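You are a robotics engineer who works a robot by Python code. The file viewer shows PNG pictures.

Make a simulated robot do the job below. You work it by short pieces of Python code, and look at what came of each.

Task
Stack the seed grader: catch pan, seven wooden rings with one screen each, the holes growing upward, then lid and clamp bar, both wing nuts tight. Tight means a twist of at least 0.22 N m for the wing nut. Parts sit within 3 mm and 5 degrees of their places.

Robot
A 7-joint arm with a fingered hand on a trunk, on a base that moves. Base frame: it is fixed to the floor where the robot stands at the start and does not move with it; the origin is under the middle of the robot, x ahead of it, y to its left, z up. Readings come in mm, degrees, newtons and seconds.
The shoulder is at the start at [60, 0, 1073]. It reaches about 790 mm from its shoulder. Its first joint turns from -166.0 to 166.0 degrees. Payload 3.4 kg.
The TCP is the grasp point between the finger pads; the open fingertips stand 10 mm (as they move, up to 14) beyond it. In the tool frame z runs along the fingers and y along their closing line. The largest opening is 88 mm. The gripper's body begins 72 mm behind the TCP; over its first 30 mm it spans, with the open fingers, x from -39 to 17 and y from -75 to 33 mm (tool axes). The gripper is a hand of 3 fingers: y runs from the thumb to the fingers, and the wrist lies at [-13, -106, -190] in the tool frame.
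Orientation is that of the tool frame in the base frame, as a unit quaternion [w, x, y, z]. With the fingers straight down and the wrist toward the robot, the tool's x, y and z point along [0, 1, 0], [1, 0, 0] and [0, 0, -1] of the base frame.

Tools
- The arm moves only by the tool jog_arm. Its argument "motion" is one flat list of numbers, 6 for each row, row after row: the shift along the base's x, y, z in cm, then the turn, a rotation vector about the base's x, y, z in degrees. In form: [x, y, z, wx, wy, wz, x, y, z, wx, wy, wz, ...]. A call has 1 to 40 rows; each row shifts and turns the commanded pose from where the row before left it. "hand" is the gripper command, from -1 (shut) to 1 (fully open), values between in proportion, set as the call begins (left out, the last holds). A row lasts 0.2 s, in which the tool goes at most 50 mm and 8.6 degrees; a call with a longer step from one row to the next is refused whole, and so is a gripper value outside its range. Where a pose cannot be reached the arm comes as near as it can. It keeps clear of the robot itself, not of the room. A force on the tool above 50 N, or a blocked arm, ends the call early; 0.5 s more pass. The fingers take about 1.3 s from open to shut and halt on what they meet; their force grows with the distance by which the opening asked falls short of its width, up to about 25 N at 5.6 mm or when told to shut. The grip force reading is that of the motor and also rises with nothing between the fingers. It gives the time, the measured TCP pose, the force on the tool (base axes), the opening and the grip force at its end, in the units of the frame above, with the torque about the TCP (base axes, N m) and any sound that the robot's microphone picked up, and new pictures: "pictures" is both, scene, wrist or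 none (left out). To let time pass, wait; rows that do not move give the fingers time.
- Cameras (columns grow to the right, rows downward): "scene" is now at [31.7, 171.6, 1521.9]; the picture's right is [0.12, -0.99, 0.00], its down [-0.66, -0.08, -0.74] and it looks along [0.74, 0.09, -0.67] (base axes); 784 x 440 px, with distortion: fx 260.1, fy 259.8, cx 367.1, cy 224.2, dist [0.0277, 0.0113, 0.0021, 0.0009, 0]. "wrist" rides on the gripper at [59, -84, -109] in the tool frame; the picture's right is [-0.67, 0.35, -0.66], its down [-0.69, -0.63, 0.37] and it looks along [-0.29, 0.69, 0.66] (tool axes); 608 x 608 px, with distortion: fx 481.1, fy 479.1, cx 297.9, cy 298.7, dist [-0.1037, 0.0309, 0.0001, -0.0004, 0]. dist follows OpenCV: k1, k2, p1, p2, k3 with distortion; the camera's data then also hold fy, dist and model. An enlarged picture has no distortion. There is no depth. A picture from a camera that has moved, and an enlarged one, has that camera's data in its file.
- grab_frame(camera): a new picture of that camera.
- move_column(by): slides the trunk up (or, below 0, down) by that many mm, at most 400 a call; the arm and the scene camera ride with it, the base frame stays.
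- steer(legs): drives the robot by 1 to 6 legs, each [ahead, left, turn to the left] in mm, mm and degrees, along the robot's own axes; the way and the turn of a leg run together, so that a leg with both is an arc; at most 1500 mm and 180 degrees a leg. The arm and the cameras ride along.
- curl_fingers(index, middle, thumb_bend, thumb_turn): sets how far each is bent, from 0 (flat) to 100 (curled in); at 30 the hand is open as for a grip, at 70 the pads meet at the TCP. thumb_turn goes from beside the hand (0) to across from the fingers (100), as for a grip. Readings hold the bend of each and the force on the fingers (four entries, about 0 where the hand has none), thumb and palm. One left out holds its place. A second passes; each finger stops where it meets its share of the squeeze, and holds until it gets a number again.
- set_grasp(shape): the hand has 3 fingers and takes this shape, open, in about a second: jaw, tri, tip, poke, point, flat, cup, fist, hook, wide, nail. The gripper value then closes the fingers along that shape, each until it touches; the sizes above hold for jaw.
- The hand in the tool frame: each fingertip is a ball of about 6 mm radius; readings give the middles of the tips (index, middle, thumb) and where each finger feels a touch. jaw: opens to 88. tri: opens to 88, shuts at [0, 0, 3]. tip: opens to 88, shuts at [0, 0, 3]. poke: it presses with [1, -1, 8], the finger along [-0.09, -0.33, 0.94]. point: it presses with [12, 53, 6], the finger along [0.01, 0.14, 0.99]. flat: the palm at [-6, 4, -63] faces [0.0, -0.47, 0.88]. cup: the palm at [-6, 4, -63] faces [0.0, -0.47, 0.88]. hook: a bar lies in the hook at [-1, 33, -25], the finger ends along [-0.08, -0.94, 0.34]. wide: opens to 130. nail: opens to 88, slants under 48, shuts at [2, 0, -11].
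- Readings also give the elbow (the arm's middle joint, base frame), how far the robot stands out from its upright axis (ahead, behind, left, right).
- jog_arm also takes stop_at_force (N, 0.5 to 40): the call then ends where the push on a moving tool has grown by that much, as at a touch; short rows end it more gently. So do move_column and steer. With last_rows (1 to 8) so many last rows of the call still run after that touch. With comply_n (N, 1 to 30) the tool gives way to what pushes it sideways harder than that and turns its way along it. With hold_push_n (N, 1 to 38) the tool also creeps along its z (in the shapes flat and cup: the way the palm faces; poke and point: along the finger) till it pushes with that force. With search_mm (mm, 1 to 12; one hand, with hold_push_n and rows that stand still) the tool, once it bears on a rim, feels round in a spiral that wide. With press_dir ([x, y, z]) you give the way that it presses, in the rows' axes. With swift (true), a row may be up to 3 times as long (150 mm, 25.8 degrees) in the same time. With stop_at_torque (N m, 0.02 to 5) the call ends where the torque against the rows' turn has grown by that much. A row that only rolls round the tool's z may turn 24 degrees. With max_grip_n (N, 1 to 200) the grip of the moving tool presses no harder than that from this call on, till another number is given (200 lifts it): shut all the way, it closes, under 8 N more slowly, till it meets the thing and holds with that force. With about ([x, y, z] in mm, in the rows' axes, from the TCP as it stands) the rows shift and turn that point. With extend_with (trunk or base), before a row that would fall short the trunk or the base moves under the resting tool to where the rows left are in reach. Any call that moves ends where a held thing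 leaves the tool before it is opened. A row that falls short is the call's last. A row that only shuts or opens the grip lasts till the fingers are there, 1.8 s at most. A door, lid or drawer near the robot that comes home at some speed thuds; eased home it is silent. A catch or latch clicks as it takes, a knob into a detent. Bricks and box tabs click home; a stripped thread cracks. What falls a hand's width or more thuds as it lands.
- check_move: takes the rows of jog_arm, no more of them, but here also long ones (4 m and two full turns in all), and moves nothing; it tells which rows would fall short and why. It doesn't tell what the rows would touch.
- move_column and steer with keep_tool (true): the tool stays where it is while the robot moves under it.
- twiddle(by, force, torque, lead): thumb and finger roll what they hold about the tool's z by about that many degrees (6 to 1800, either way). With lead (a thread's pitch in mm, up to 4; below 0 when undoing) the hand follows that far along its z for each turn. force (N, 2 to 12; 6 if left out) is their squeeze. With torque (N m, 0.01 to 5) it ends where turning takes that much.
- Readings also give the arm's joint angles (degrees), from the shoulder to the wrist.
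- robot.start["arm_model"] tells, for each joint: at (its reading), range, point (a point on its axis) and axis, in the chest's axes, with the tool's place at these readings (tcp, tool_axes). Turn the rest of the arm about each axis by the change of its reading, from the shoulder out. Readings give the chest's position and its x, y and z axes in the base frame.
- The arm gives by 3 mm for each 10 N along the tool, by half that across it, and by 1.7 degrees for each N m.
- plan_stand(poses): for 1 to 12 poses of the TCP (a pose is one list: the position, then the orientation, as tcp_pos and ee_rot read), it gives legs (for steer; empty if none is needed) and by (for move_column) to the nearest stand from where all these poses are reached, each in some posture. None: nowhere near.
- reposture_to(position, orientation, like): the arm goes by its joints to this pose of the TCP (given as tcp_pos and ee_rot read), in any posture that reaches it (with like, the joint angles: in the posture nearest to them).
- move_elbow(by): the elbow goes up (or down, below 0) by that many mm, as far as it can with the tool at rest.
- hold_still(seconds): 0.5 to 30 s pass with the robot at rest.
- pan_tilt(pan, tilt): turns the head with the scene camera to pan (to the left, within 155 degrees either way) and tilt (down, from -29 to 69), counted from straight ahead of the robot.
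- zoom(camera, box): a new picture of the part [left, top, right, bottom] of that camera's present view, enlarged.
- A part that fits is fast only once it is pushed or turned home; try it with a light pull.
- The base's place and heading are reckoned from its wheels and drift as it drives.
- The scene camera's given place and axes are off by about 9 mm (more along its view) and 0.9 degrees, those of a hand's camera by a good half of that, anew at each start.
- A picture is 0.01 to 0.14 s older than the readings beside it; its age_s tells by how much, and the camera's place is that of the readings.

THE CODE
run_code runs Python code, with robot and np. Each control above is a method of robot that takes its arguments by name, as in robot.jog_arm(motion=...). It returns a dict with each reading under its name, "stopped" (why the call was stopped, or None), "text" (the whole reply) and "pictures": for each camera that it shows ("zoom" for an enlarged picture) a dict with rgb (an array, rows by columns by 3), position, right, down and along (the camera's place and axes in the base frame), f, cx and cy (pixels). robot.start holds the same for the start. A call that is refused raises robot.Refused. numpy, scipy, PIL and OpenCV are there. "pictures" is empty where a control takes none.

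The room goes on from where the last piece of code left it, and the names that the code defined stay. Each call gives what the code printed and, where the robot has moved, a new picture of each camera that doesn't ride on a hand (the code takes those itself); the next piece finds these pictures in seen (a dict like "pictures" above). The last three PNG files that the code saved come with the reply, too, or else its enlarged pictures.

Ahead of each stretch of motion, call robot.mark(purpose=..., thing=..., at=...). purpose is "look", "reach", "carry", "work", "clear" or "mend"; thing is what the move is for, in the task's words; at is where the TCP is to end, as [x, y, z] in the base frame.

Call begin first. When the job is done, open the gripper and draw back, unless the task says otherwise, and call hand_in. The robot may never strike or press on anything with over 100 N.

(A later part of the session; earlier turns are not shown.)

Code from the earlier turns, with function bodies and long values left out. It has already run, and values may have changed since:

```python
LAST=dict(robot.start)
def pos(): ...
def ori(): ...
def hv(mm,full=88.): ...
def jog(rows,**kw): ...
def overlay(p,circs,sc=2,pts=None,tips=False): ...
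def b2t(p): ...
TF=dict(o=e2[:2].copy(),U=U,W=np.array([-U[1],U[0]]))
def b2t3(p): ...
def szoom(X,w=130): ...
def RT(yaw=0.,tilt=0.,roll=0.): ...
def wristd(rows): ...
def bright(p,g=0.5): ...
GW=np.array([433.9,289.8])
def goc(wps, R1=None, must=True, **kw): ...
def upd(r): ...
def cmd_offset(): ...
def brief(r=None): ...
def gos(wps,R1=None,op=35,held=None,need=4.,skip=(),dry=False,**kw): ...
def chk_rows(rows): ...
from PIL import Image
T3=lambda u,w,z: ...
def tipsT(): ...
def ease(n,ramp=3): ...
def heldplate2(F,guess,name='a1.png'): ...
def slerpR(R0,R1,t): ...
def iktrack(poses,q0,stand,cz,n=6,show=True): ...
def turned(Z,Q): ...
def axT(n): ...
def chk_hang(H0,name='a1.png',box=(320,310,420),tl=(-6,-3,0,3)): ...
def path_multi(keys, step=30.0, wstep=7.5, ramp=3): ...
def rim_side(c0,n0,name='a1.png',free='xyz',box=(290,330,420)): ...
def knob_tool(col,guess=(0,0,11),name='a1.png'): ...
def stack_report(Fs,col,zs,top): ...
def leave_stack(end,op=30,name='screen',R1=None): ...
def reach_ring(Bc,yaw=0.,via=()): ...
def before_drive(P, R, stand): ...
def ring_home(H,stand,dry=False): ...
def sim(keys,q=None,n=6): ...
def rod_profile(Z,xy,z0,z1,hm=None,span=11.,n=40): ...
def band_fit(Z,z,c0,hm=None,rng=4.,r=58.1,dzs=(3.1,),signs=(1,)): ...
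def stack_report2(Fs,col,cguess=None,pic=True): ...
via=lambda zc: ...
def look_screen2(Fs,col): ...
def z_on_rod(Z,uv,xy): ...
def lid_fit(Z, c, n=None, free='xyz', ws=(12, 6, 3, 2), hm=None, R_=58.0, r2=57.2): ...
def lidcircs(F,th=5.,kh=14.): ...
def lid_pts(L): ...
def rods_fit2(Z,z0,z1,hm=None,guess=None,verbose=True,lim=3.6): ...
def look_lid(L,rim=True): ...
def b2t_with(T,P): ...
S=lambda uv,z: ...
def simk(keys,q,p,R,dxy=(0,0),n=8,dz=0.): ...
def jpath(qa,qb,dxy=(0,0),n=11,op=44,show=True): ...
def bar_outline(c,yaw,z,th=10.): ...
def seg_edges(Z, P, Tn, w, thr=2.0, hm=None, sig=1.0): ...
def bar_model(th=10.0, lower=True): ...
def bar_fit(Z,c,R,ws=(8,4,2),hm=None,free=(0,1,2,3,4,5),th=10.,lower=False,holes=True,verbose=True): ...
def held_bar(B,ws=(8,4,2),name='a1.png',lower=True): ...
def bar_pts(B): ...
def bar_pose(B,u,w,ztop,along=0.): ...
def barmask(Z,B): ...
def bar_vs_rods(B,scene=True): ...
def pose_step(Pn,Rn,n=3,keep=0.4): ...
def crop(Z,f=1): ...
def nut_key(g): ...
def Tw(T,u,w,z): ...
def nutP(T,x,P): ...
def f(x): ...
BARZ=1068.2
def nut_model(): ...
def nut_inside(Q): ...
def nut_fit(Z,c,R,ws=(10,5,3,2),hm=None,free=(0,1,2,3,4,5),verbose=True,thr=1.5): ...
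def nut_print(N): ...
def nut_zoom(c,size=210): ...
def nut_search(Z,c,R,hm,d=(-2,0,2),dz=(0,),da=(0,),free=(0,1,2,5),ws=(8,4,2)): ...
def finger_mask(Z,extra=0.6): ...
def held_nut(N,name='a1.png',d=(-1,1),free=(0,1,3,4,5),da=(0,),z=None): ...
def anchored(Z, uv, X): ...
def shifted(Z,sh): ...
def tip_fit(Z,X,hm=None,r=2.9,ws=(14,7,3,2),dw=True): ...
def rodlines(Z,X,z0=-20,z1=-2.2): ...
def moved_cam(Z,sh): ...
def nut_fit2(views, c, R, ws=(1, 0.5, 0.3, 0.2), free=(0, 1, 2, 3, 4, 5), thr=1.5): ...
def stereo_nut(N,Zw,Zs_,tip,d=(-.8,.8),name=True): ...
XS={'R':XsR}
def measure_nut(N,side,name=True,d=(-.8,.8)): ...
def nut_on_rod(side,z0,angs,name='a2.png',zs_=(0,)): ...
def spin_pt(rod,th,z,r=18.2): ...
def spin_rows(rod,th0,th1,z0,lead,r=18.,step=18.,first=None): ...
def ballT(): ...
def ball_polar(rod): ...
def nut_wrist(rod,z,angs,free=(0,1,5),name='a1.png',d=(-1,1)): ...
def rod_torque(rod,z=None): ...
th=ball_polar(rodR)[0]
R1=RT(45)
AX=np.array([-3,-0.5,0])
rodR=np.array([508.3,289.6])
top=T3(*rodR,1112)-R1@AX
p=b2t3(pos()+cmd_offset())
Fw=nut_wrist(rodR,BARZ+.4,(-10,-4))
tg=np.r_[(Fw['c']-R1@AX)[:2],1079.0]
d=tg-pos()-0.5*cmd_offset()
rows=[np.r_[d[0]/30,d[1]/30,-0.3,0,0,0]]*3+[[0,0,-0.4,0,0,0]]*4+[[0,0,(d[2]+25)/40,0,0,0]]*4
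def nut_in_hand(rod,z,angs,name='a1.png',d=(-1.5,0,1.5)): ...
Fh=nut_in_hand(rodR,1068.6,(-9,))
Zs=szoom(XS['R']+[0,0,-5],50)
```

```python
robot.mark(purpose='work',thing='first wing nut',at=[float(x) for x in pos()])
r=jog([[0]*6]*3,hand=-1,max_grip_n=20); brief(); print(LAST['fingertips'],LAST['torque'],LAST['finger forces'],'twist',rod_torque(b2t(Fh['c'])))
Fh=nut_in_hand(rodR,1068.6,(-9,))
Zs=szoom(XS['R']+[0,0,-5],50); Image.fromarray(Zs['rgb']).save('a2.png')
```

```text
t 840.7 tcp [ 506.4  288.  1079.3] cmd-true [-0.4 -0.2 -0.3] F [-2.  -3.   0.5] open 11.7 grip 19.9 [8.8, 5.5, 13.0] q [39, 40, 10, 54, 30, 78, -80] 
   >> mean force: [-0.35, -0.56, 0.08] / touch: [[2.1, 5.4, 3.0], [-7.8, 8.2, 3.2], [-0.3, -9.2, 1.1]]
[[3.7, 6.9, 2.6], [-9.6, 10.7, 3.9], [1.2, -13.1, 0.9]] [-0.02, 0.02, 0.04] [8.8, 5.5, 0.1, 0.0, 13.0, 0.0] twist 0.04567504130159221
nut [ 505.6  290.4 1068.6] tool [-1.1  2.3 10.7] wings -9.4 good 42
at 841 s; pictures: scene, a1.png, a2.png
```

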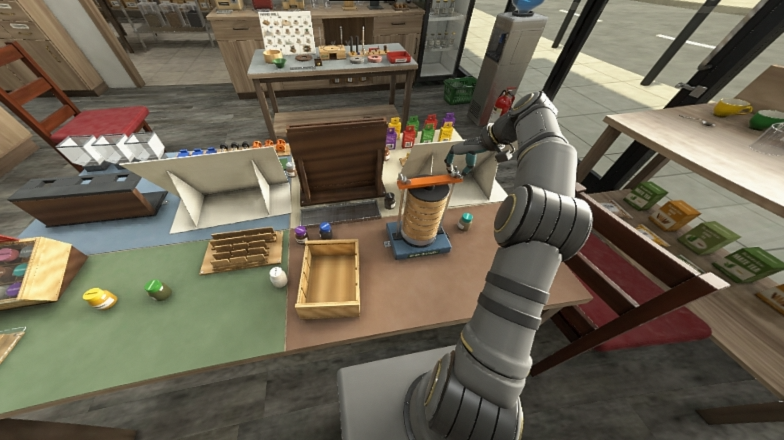

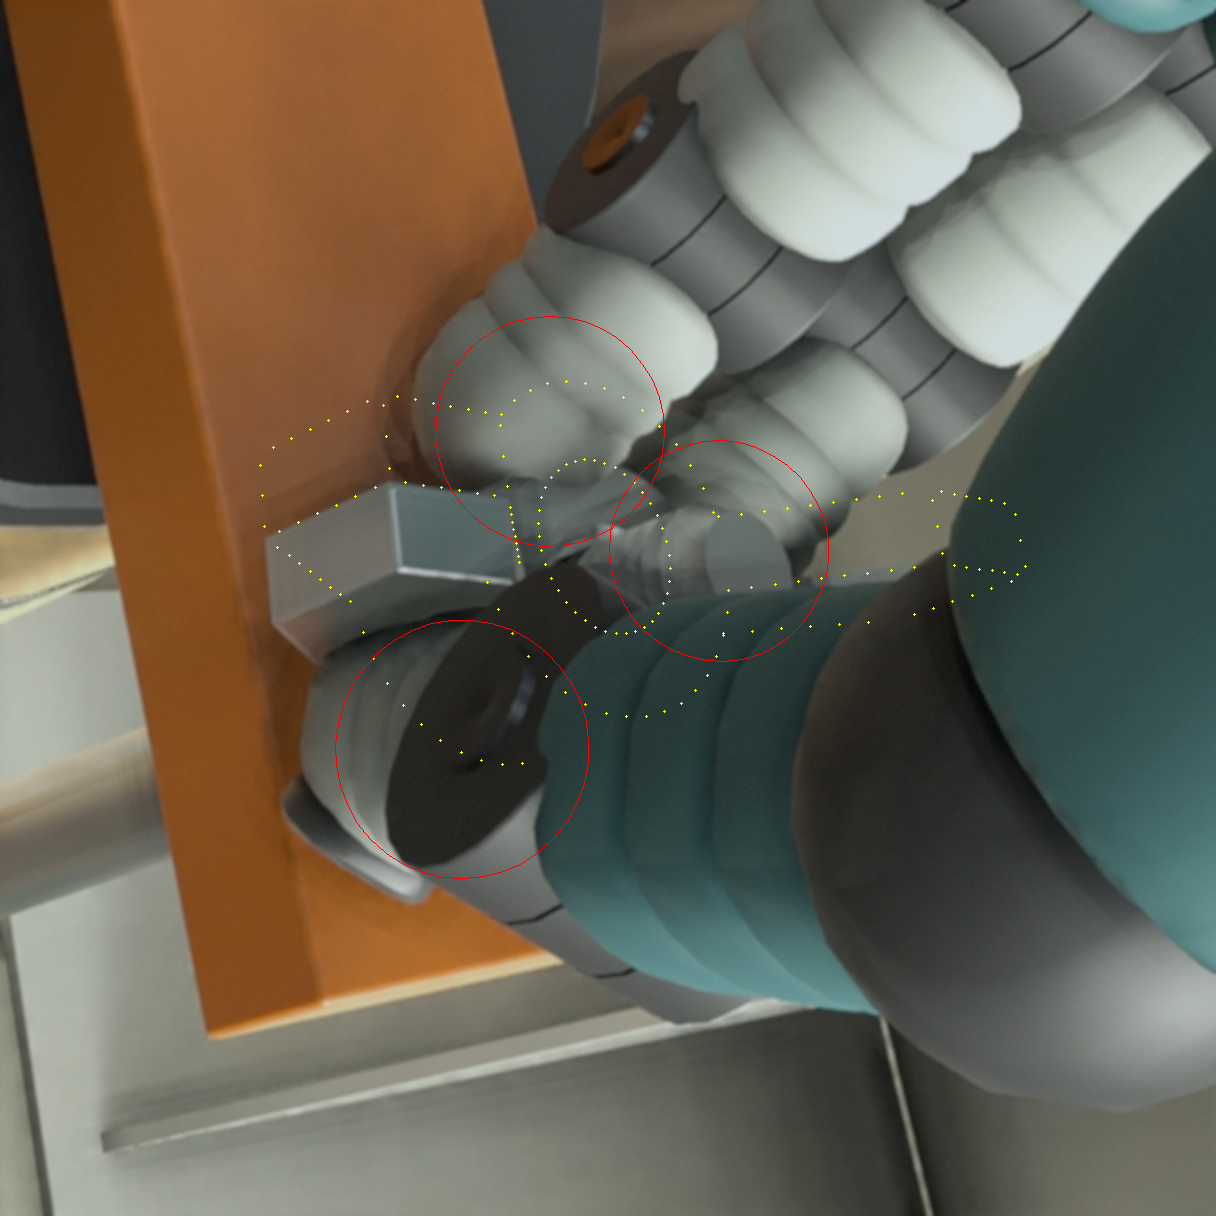

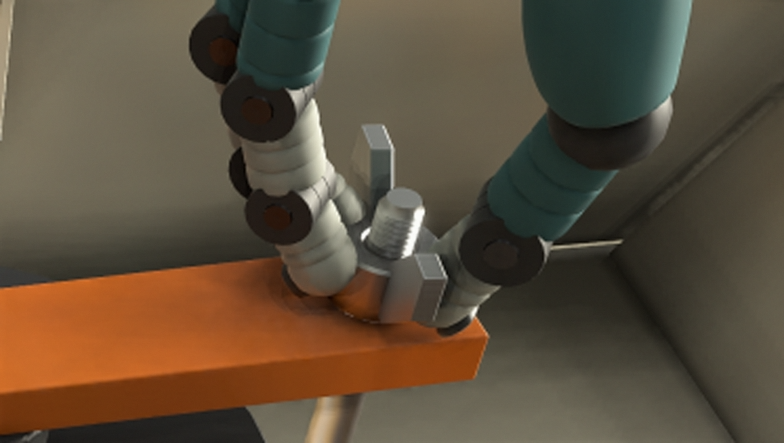

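```python
AXT=np.array([-2.3,-1.3,0])
def yaw_now():
    a=ori()[:,1]; return float(np.degrees(np.arctan2(-a[:2]@TF['U'],a[:2]@TF['W'])))
def twist():
    Fv=np.array(LAST['contact_force']); T=np.array(LAST['torque']); a=-(ori()@AXT); return float(T[2]+np.cross(a/1000,Fv)[2])
def turn_nut(deg,step,grow):
    ab=ori()@AXT; ab[2]=0; n=int(round(deg/step))
    r=jog([[0,0,0,0,0,-step]]*n,about=[float(x) for x in ab],stop_at_torque=grow); brief()
    print('yaw %.1f'%yaw_now(),'torque',LAST['torque'],'twist %.3f'%twist(),LAST['fingertips'],LAST.get('sound'))
    return r
r=turn_nut(60,3,0.24)
F=nut_on_rod('R',-19.8,[yaw_now()-a for a in (30,38,46,54)],name='a2.png',zs_=(0,))
Zw=nut_zoom(T3(*rodR,1068.6),200); Image.fromarray(bright(Zw,.8)['rgb']).save('a1.png')
```

```text
t 847.7 tcp [ 502.4  289.5 1079.6] cmd-true [ 4.3  0.8 -0.6] F [-7.  -1.5  0.1] open 8.1 grip 20.4 [22.3, 16.6, 20.3] q [18, 19, -7, 86, 13, 39, -17] 
   >> touch: [[1.8, 0.3, 4.9], [-9.2, 11.2, 2.5], [-0.5, -6.6, 1.0]]
yaw -15.1 torque [0.02, 0.11, 0.17] twist 0.186 [[4.6, -1.0, -0.3], [-8.7, 12.9, 2.9], [-1.6, -10.2, 1.2]] None
R nut base 19.67 under the tip (0.43 over the bar), wings -61.1, good 54 of 178
at 848 s; pictures: scene, a2.png, a1.png
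```

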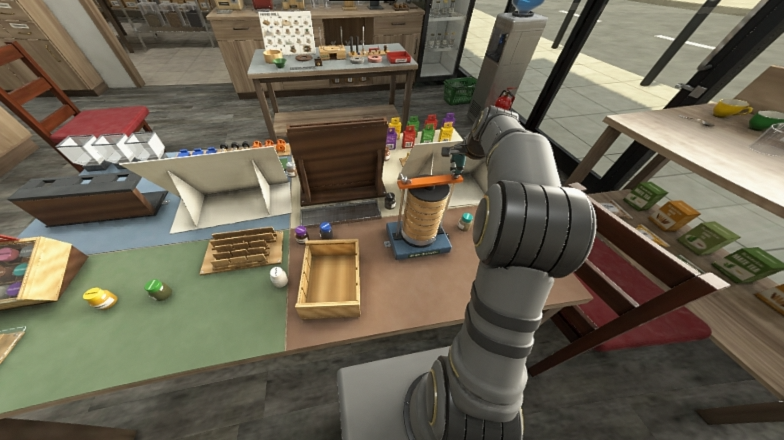

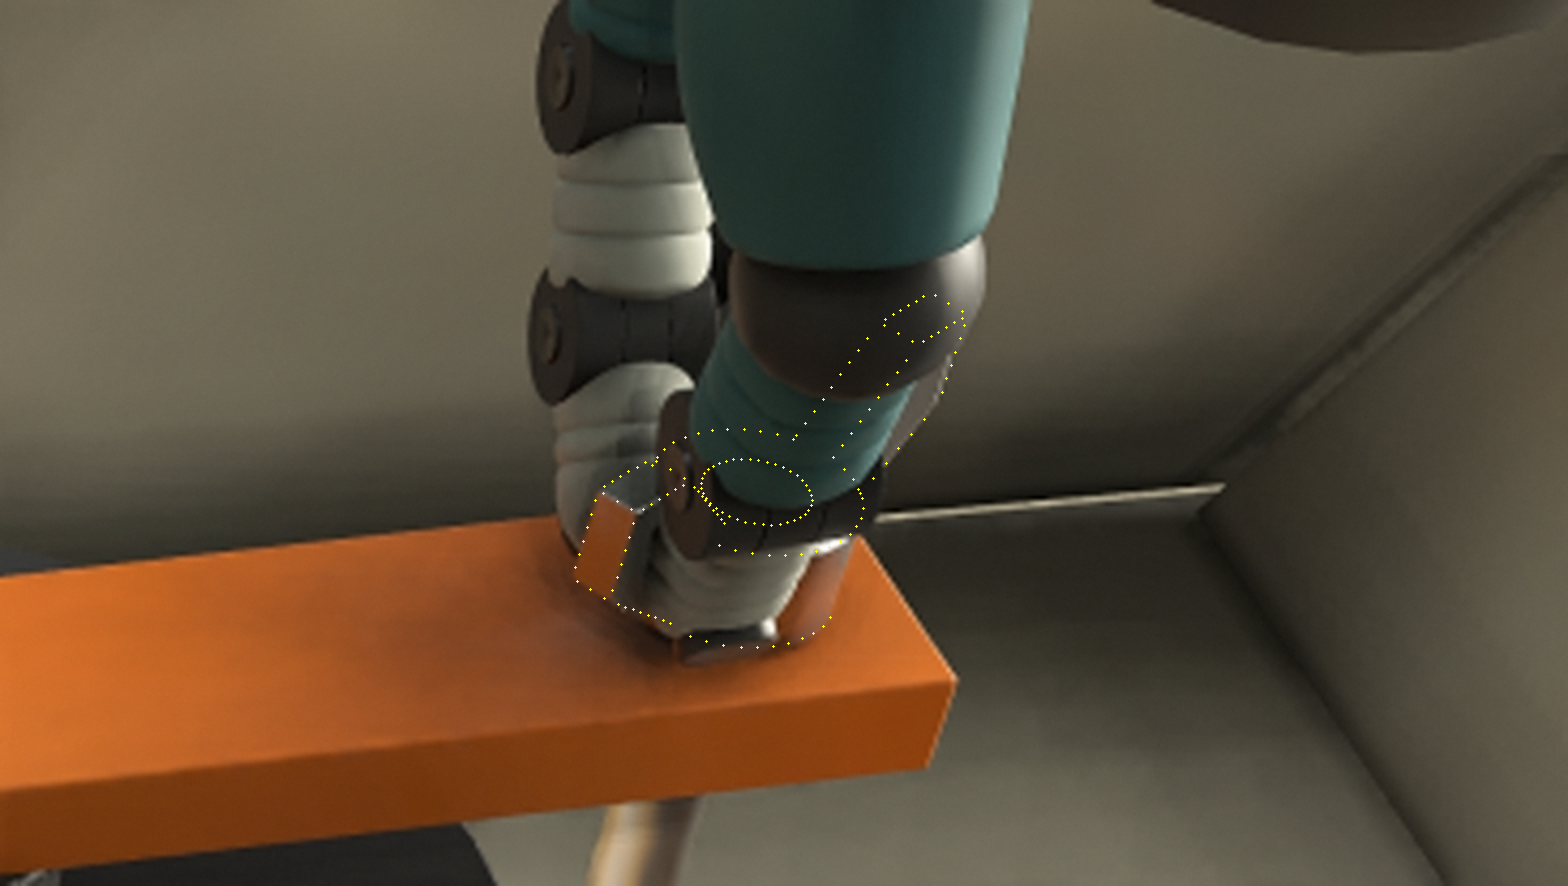

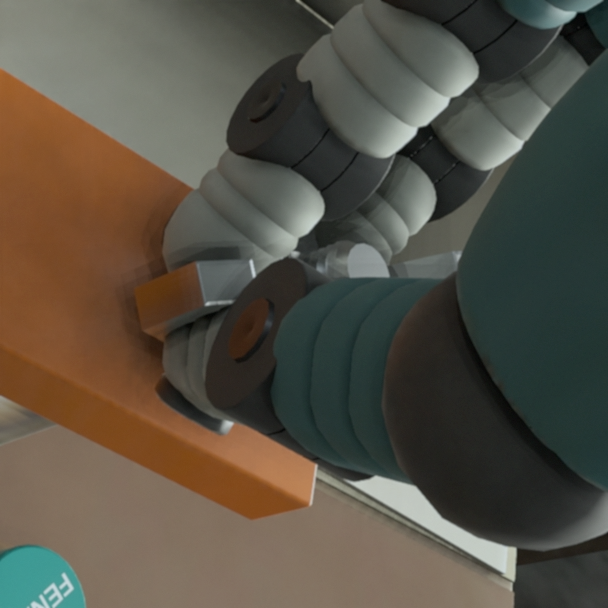

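```python
AXT=ori().T@(T3(508.3,289.5,pos()[2])-pos()); print(AXT,twist())
ab=ori()@AXT; sh=-0.6*cmd_offset()*[1,1,0]
rows=[np.r_[sh/40,0,0,-3]]*4+[[0,0,0,0,0,-3]]*8
r=jog(rows,about=[float(x) for x in ab],stop_at_torque=0.13); brief(); print('yaw %.1f'%yaw_now(),'torque',LAST['torque'],'twist %.3f'%twist(),LAST['fingertips'])
Zw=nut_zoom(T3(*rodR,1068.6),200); Image.fromarray(bright(Zw,.8)['rgb']).save('a1.png')
Zs=szoom(T3(*GW,1000),200); Image.fromarray(Zs['rgb']).save('a2.png')
```

```text
[-5.72  1.5   0.01] 0.17936350155976516
t 850.6 tcp [ 504.1  293.5 1079.1] cmd-true [ 1.2 -0.  -0.1] F [-4.4 -2.9  0.4] open 8.8 grip 20.1 [20.2, 15.9, 22.5] q [-4, 23, -26, 82, -14, 46, 41] 
   >> touch: [[2.6, 0.1, 5.1], [-8.9, 11.2, 2.3], [0.5, -6.5, 0.6]]
yaw -51.1 torque [0.04, 0.07, 0.2] twist 0.230 [[4.6, -1.0, -0.3], [-8.7, 12.9, 2.9], [-1.3, -9.1, 1.0]]
at 851 s; pictures: scene, a1.png, a2.png
```

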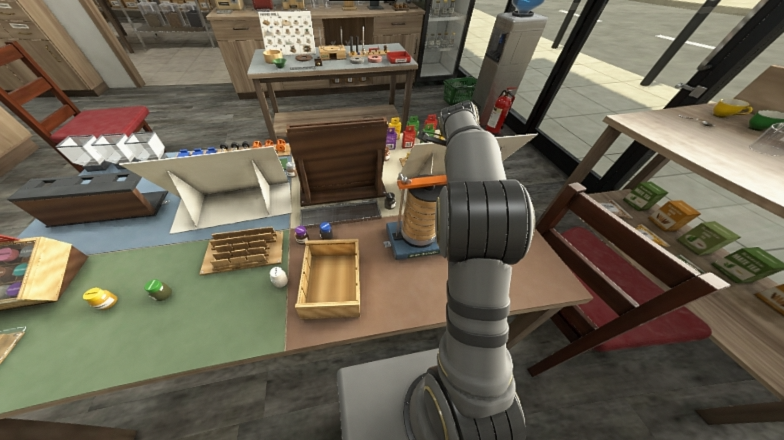

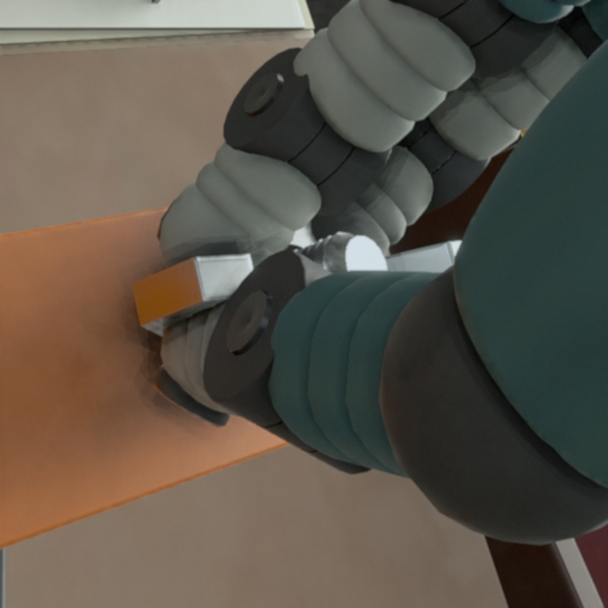

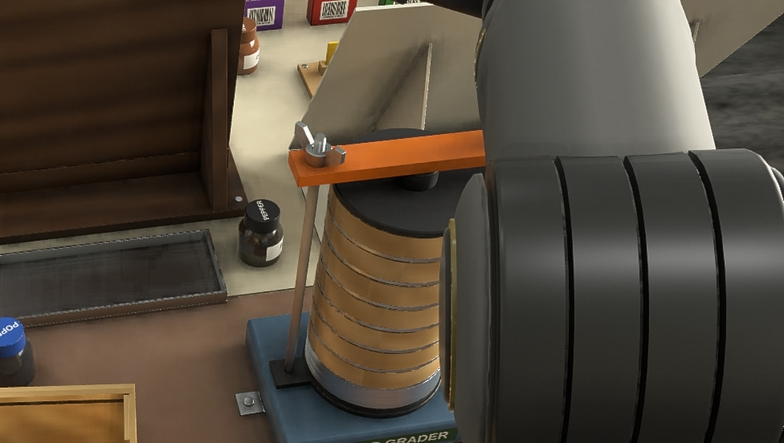

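```python
ab=ori()@AXT; sh=-0.8*cmd_offset()*[1,1,0]
rows=np.array([np.r_[sh/40,0,0,-3]]*4+[[0,0,0,0,0,-3]]*11)
print(chk_rows(rows).split('\n')[0],wristd(rows)[[0,-1]])
assert wristd(rows).max()<560
r=jog(np.r_[rows,np.zeros((3,6))],about=[float(x) for x in ab],stop_at_torque=0.12); brief(); print('yaw %.1f'%yaw_now(),'torque',LAST['torque'],'twist %.3f'%twist(),LAST['fingertips'])
Zw=nut_zoom(T3(*rodR,1068.6),200); Image.fromarray(bright(Zw,.8)['rgb']).save('a1.png')
Zs=szoom(T3(*GW,1000),200); Image.fromarray(Zs['rgb']).save('a2.png')
```

```text
every row is in reach [477. 537.]
t 852.4 tcp [ 503.9  297.2 1079.3] cmd-true [ 0.8 -2.2 -0.3] F [-2.6  3.2 -0.1] open 8.7 grip 20.2 [0.4, 34.9, 29.2] q [-9, 28, -30, 76, -17, 55, 57] | stopped
   >> touch: [[0.1, 0.9, 0.6], [-12.3, 11.9, 8.7], [-3.7, -7.6, 0.8]] / stopped in row 6: the torque grew by the amount asked; the commanded pose is now the measured one
yaw -65.1 torque [0.14, 0.15, 0.71] twist 0.710 [[4.9, 1.3, 1.1], [-10.5, 15.1, 2.9], [-5.6, -9.6, 0.9]]
at 852 s; pictures: scene, a1.png, a2.png
```

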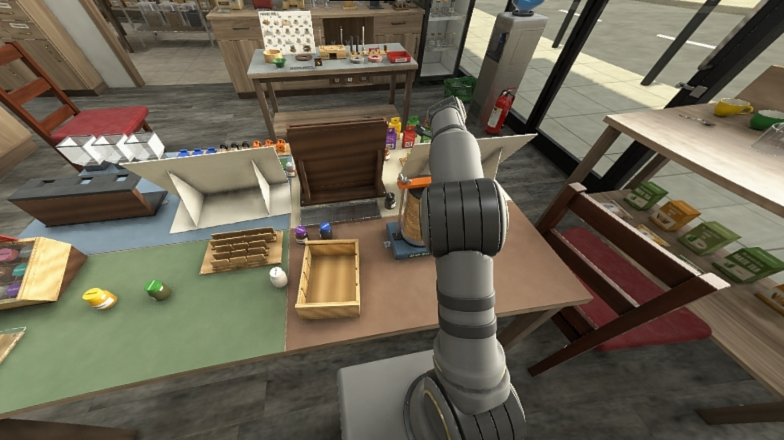

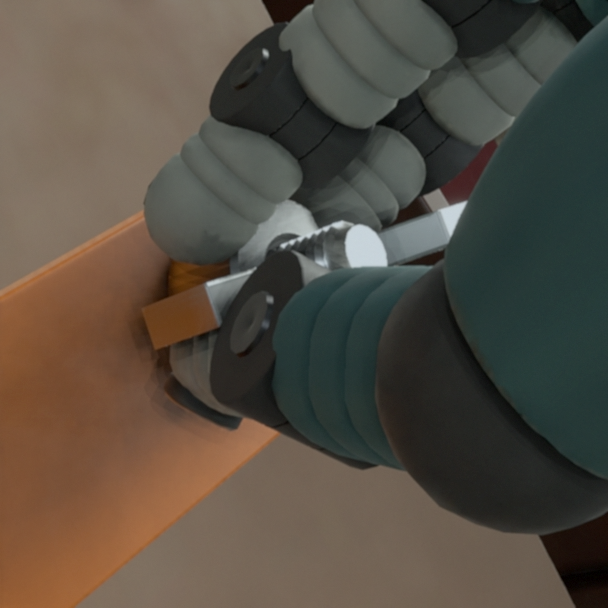

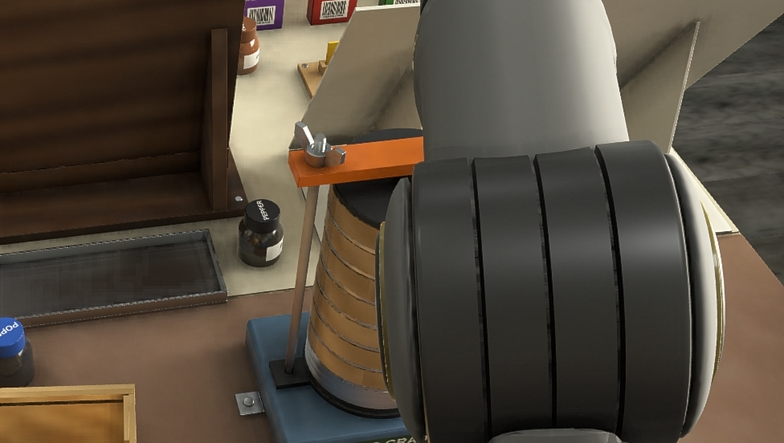

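```python
print([l for l in r['text'].split('\n') if 'sound' in l.lower() or 'crack' in l.lower() or 'click' in l.lower() or 'heard' in l.lower()], list(r.keys()))
ab=ori()@AXT
robot.mark(purpose='clear',thing='first wing nut',at=[float(x) for x in pos()+[0,0,33]])
r=jog([[0,0,0,0,0,4],[0,0,0,0,0,4],[0,0,0,0,0,2],[0]*6],about=[float(x) for x in ab],hand=hv(40,130)); brief(); print('yaw %.1f'%yaw_now(),'torque',LAST['torque'],LAST['fingertips'])
Fh=nut_in_hand(rodR,1068.3,(-92,-98,-104),name='a1.png')
```

```text
[] ['stopped', 'text', 'time_s', 'tcp_pos', 'ee_rot', 'contact_force', 'torque', 'grip_width', 'grasp_force', 'shape', 'bend', 'finger forces', 'fingertips', 'touch', 'joint angles', 'elbow', "joints allow a turn about the tool's z of", 'trunk travel left (down, up)', 'robot x, y, heading', 'stands out', 'chest position', 'chest axes', 'head pan, tilt', 'stopped in row 6', 'pictures', 'tcp_raw']
t 853.8 tcp [ 504.3  294.8 1079.3] cmd-true [-0.1 -0.5 -0.3] F [-0.7  0.4  0.4] open 39.6 grip 0.0 [0.0, 0.0, 0.0] q [-6, 25, -28, 80, -16, 49, 48] 
yaw -56.2 torque [-0.02, 0.01, -0.01] [[5.6, 26.7, 3.0], [-8.2, 27.2, 3.7], [0.3, -25.8, 3.2]]
nut [ 509.4  291.1 1068.3] tool [-5.9  2.1 11. ] wings -100.7 good 82
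at 854 s; pictures: scene, a1.png
```

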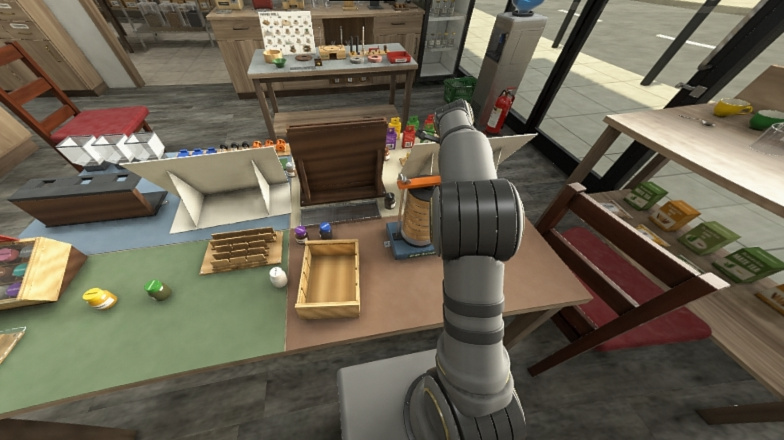

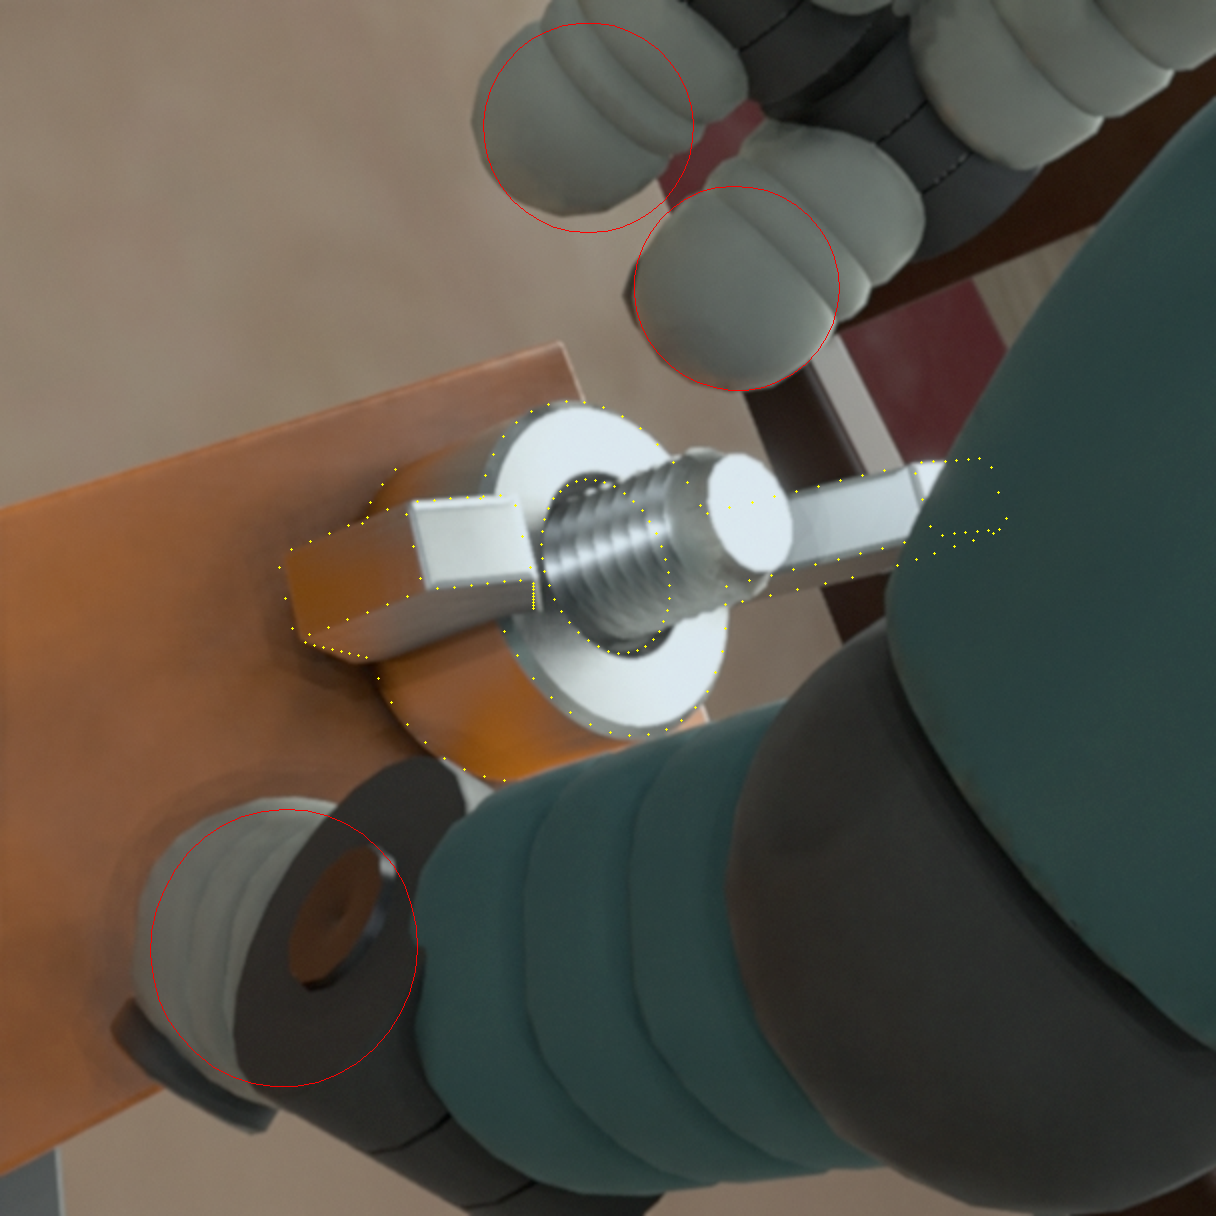

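```python
R1=RT(78); AX=np.array([-4.2,-0.5,0]); rodL=np.array([360.6,290.0]); top=T3(*rodL,1106)-R1@AX
p=b2t3(pos()+cmd_offset())
wps=[T3(p[0],p[1],1114),top+[0,0,6],top]
rows=gos(wps,R1,op=36,dry=True,blend=[8,5],rot_span=(0.2,0.95),skip=('nutR','bar'))
robot.mark(purpose='reach',thing='second wing nut',at=[float(x) for x in top-[0,0,27]])
goc(wps,R1,blend=[8,5],rot_span=(0.2,0.95),acc=8,hand=hv(34,130),post=1); brief()
Fw=nut_wrist(rodL,1068.0,(29,))
F=nut_on_rod('L',-20.2,(29,),name='a2.png',zs_=(-.3,.3)); F2=nut_on_rod('R',-20.0,(-100,),name='a3.png',zs_=(-.3,.3))
```

```text
clearance (27 rows): nutL 6.6 (row 26, pt 16), rodR 12.1 (row 2, pt 8), rodL 12.8 (row 22, pt 0), stack 24.4 (row 0, pt 16)
every row is in reach
wrist distance 468.0 552.0
t 860.1 tcp [ 357.9  285.5 1106. ] cmd-true [0.6 0.2 0.1] F [-0.6 -0.5  0. ] open 34.6 grip 0.0 [0.1, 0.0, 0.1] q [22, 40, 10, 50, 30, 92, -91] 
nut [ 361.82  289.85 1068.  ] wings 29.9 good 81 | base over the bar -0.05, side miss 0.01
L nut base 20.37 under the tip (-0.27 over the bar), wings 29.5, good 89 of 183
R nut base 19.86 under the tip (0.24 over the bar), wings -100.4, good 78 of 195
at 860 s; pictures: scene, a1.png, a2.png, a3.png
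```

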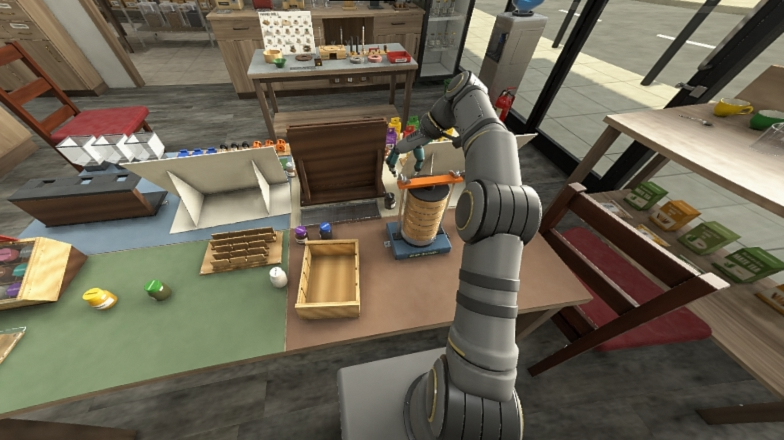

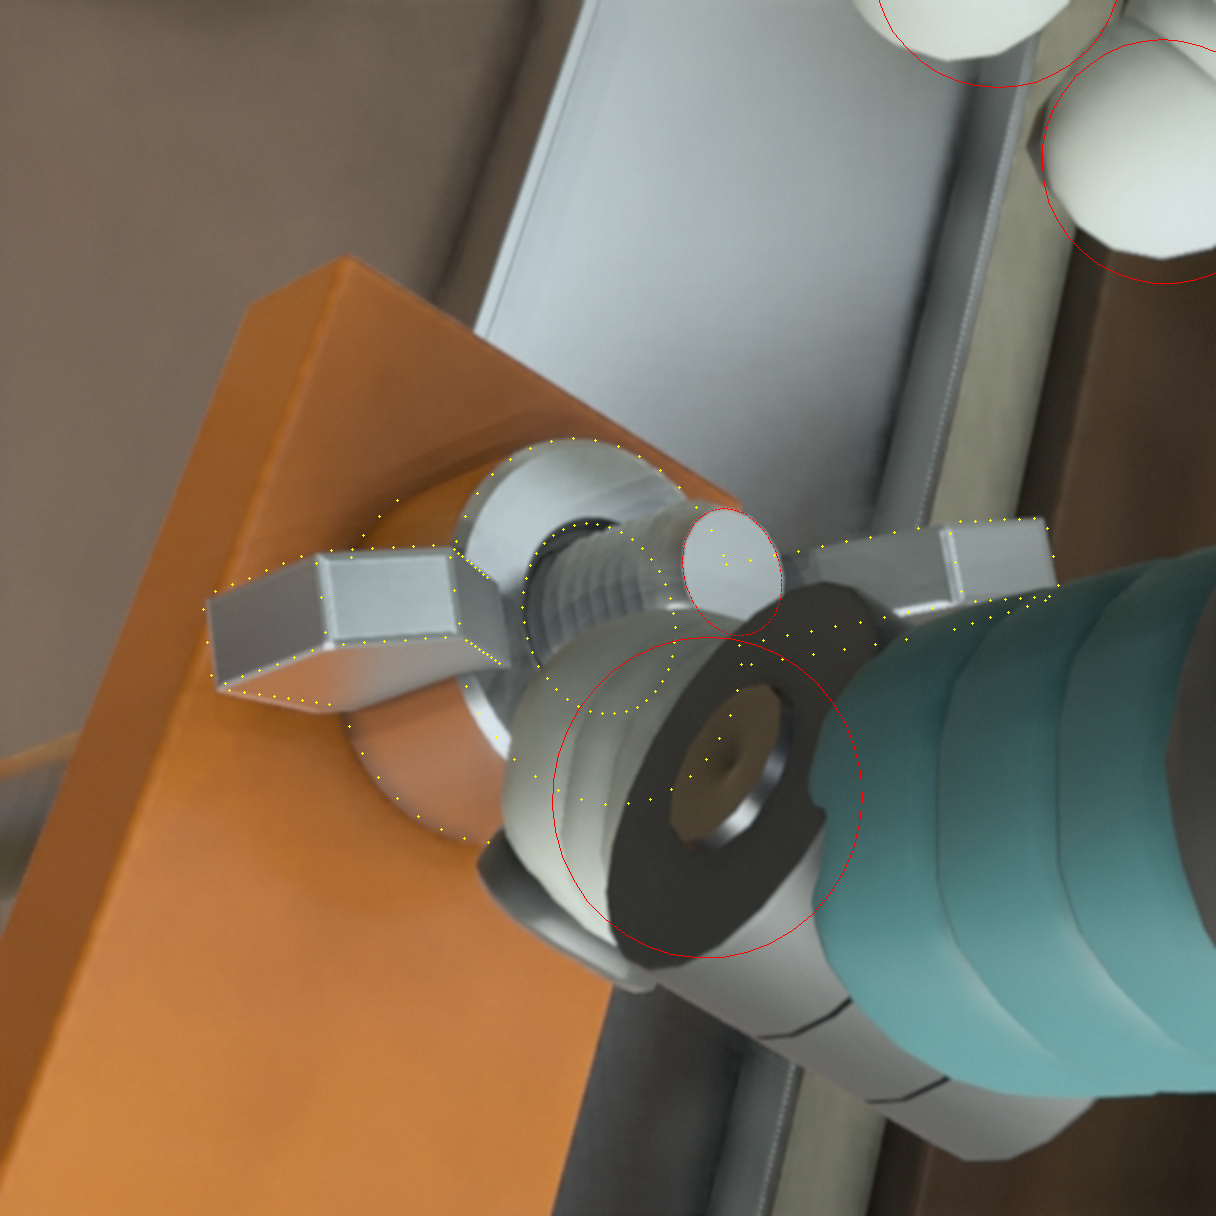

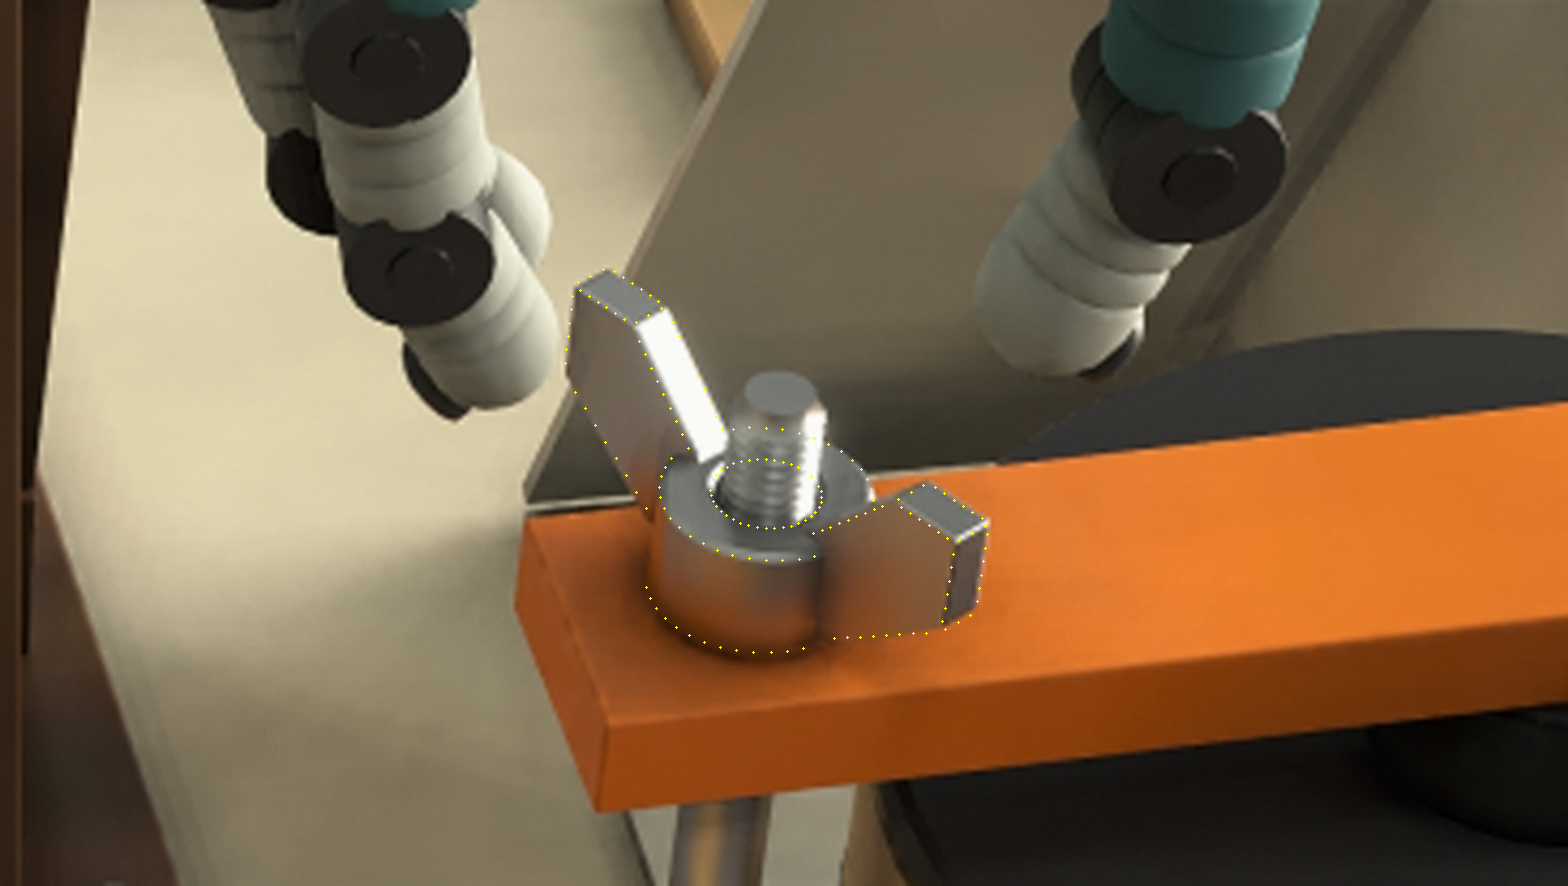

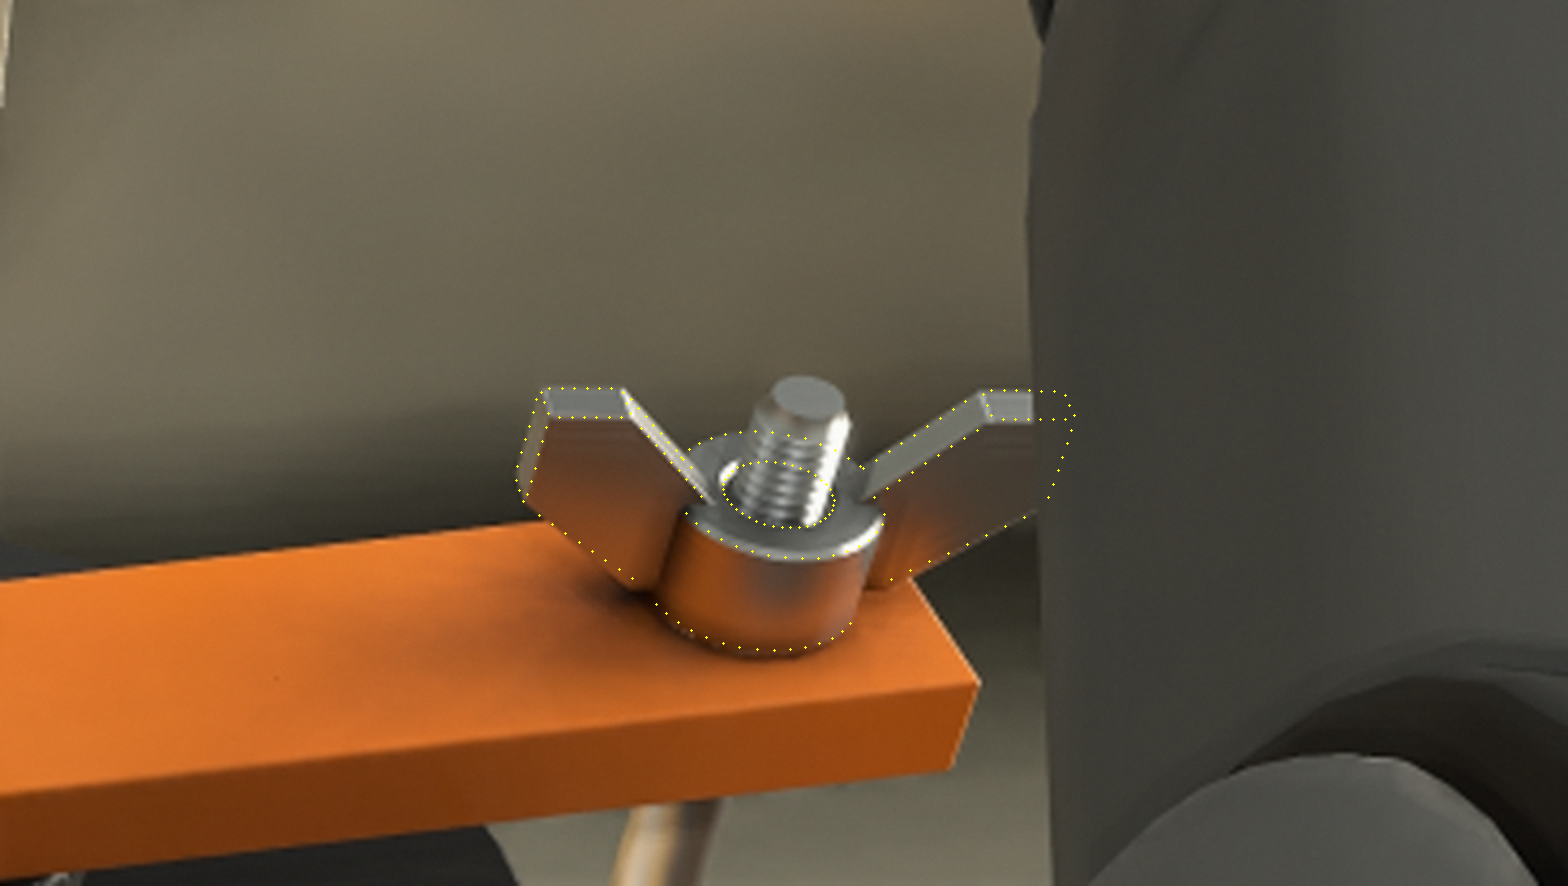

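```python
cL=0.5*(Fw['c']+T3(*rodL,1068)); tg=np.r_[(cL-R1@AX)[:2],1078.8]; d=tg-pos()-0.5*cmd_offset()
rows=[np.r_[d[0]/30,d[1]/30,-0.4,0,0,0]]*3+[[0,0,-0.4,0,0,0]]*2+[[0,0,(d[2]+20)/40,0,0,0]]*4
r=jog(rows,stop_at_force=2.5); brief(); print(LAST['fingertips'])
Fh=nut_in_hand(rodL,1068.0,(29.6,))
Zs=szoom(XS['L']+[0,0,-5],50); Image.fromarray(Zs['rgb']).save('a2.png')
```

```text
t 862.3 tcp [ 359.7  285.6 1079.3] cmd-true [ 0.2  0.4 -0.5] F [ 0.2 -0.1  0.8] open 34.6 grip 0.1 [0.1, 0.1, 0.0] q [23, 40, 10, 55, 30, 88, -94] 
[[4.3, 23.2, 3.2], [-9.2, 22.7, 3.9], [-0.1, -22.9, 1.9]]
nut [ 361.   288.4 1068. ] tool [-3.  -0.5 11.3] wings 30.0 good 86
at 862 s; pictures: scene, a1.png, a2.png
```

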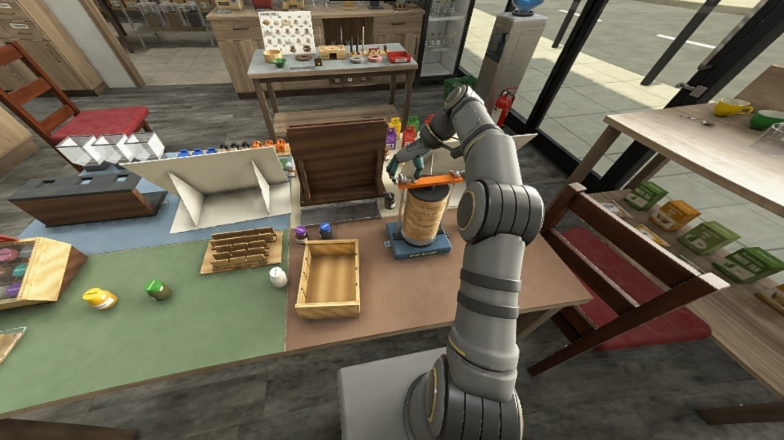

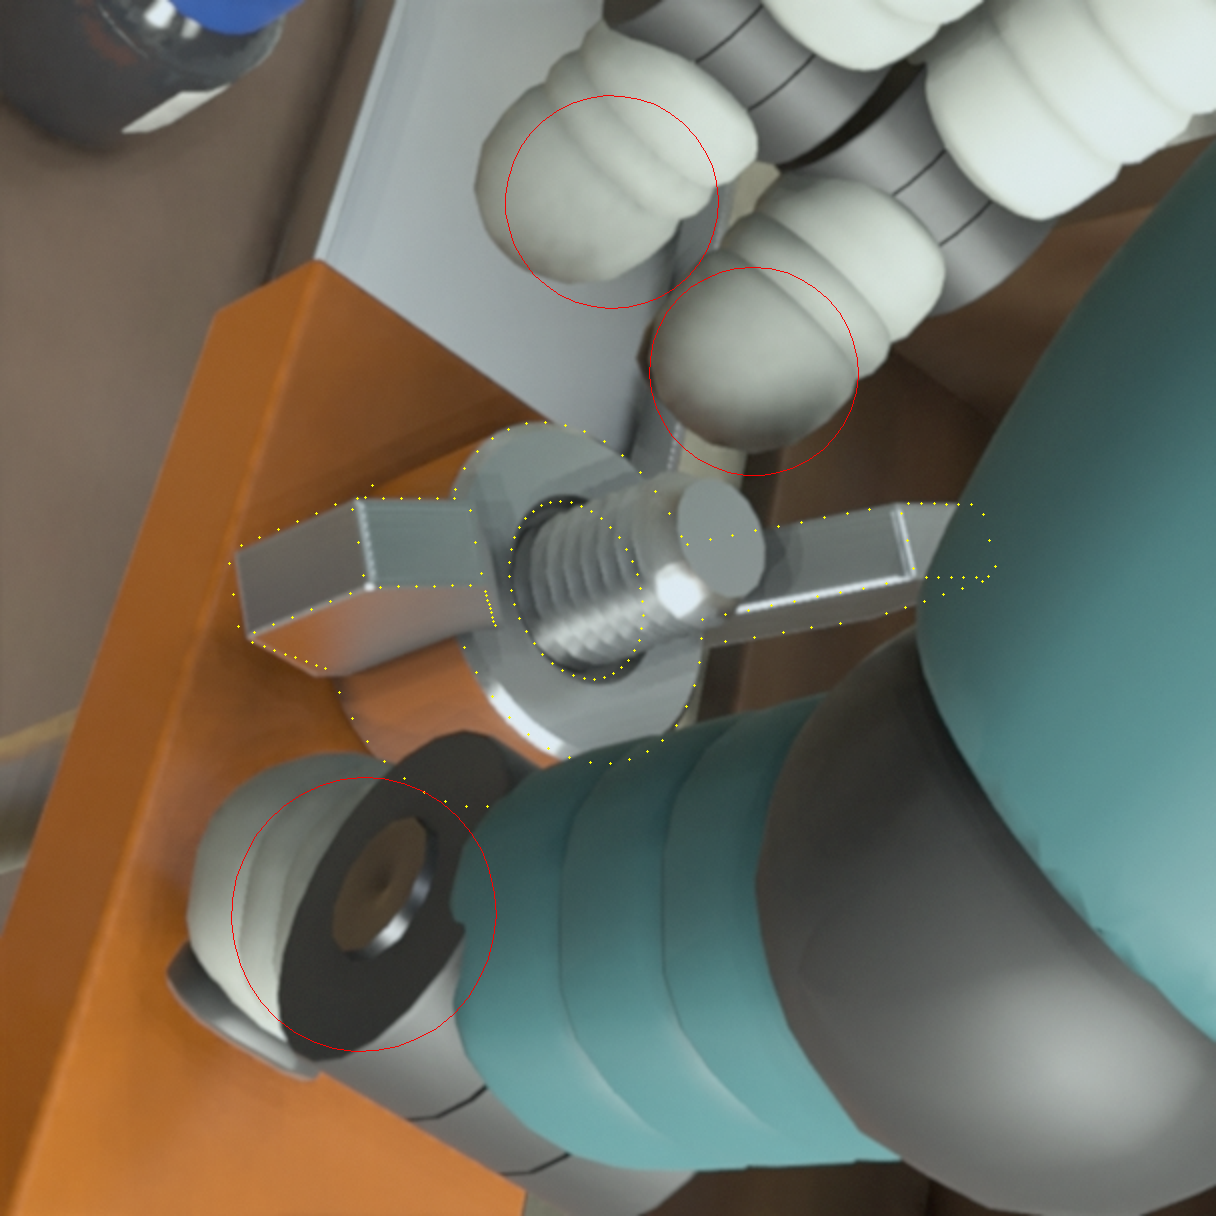

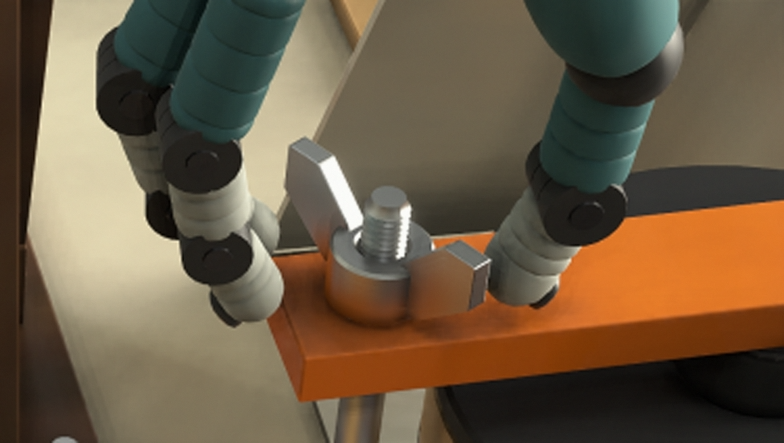

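```python
robot.mark(purpose='work',thing='second wing nut',at=[float(x) for x in pos()])
d=ori()@np.array([1.4,0,0]); AXT=np.array([-4.4,-0.3,0])
r=jog([np.r_[d/10,0,0,0]]+[[0]*6]*3,hand=-1,max_grip_n=20); brief(); print(LAST['fingertips'],LAST['torque'],'twist %.3f'%twist())
t0=LAST['torque'][2]
if t0<0.2:
    r=turn_nut(30,1.0,float(max(0.27-t0,0.05)))
    print([l for l in r['text'].split('\n') if 'sound' in l.lower()])
F=nut_on_rod('L',-20.3,[yaw_now()-a for a in (30,38,46,54)],name='a2.png',zs_=(0,))
Zw=nut_zoom(T3(*rodL,1068.),200); Image.fromarray(bright(Zw,.8)['rgb']).save('a1.png')
```

```text
t 863.7 tcp [ 360.3  284.  1077.8] cmd-true [-0.8  0.6  1. ] F [-1.2 -0.3  0.6] open 12.5 grip 11.2 [0.9, 0.1, 0.4] q [23, 39, 10, 56, 30, 88, -95] 
   >> mean force: [-0.14, 0.02, 0.25] / touch: [[1.4, 3.6, 4.1], -, [4.2, -12.9, 1.7]]
[[5.0, 5.6, 3.2], [-8.6, 14.3, 2.7], [0.0, -17.2, 2.1]] [-0.02, -0.02, 0.03] twist 0.025
t 867.4 tcp [ 361.3  283.3 1078. ] cmd-true [-0.5  0.2  0.3] F [ 3.4 -0.5  0.9] open 7.3 grip 19.9 [7.6, 14.5, 18.8] q [24, 35, 10, 62, 31, 82, -91] | stopped
   >> touch: [[1.3, 1.3, 3.3], [-10.9, 10.2, 2.2], [-1.6, -7.7, 1.0]] / stopped in row 9: the torque grew by the amount asked; the commanded pose is now the measured one
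yaw 71.0 torque [-0.05, 0.02, 0.26] twist 0.275 [[4.2, -3.4, 0.1], [-10.6, 14.4, 3.1], [-2.8, -10.9, 1.1]] None
[]
L nut base 20.54 under the tip (-0.44 over the bar), wings 29.6, good 45 of 183
at 867 s; pictures: scene, a2.png, a1.png
```

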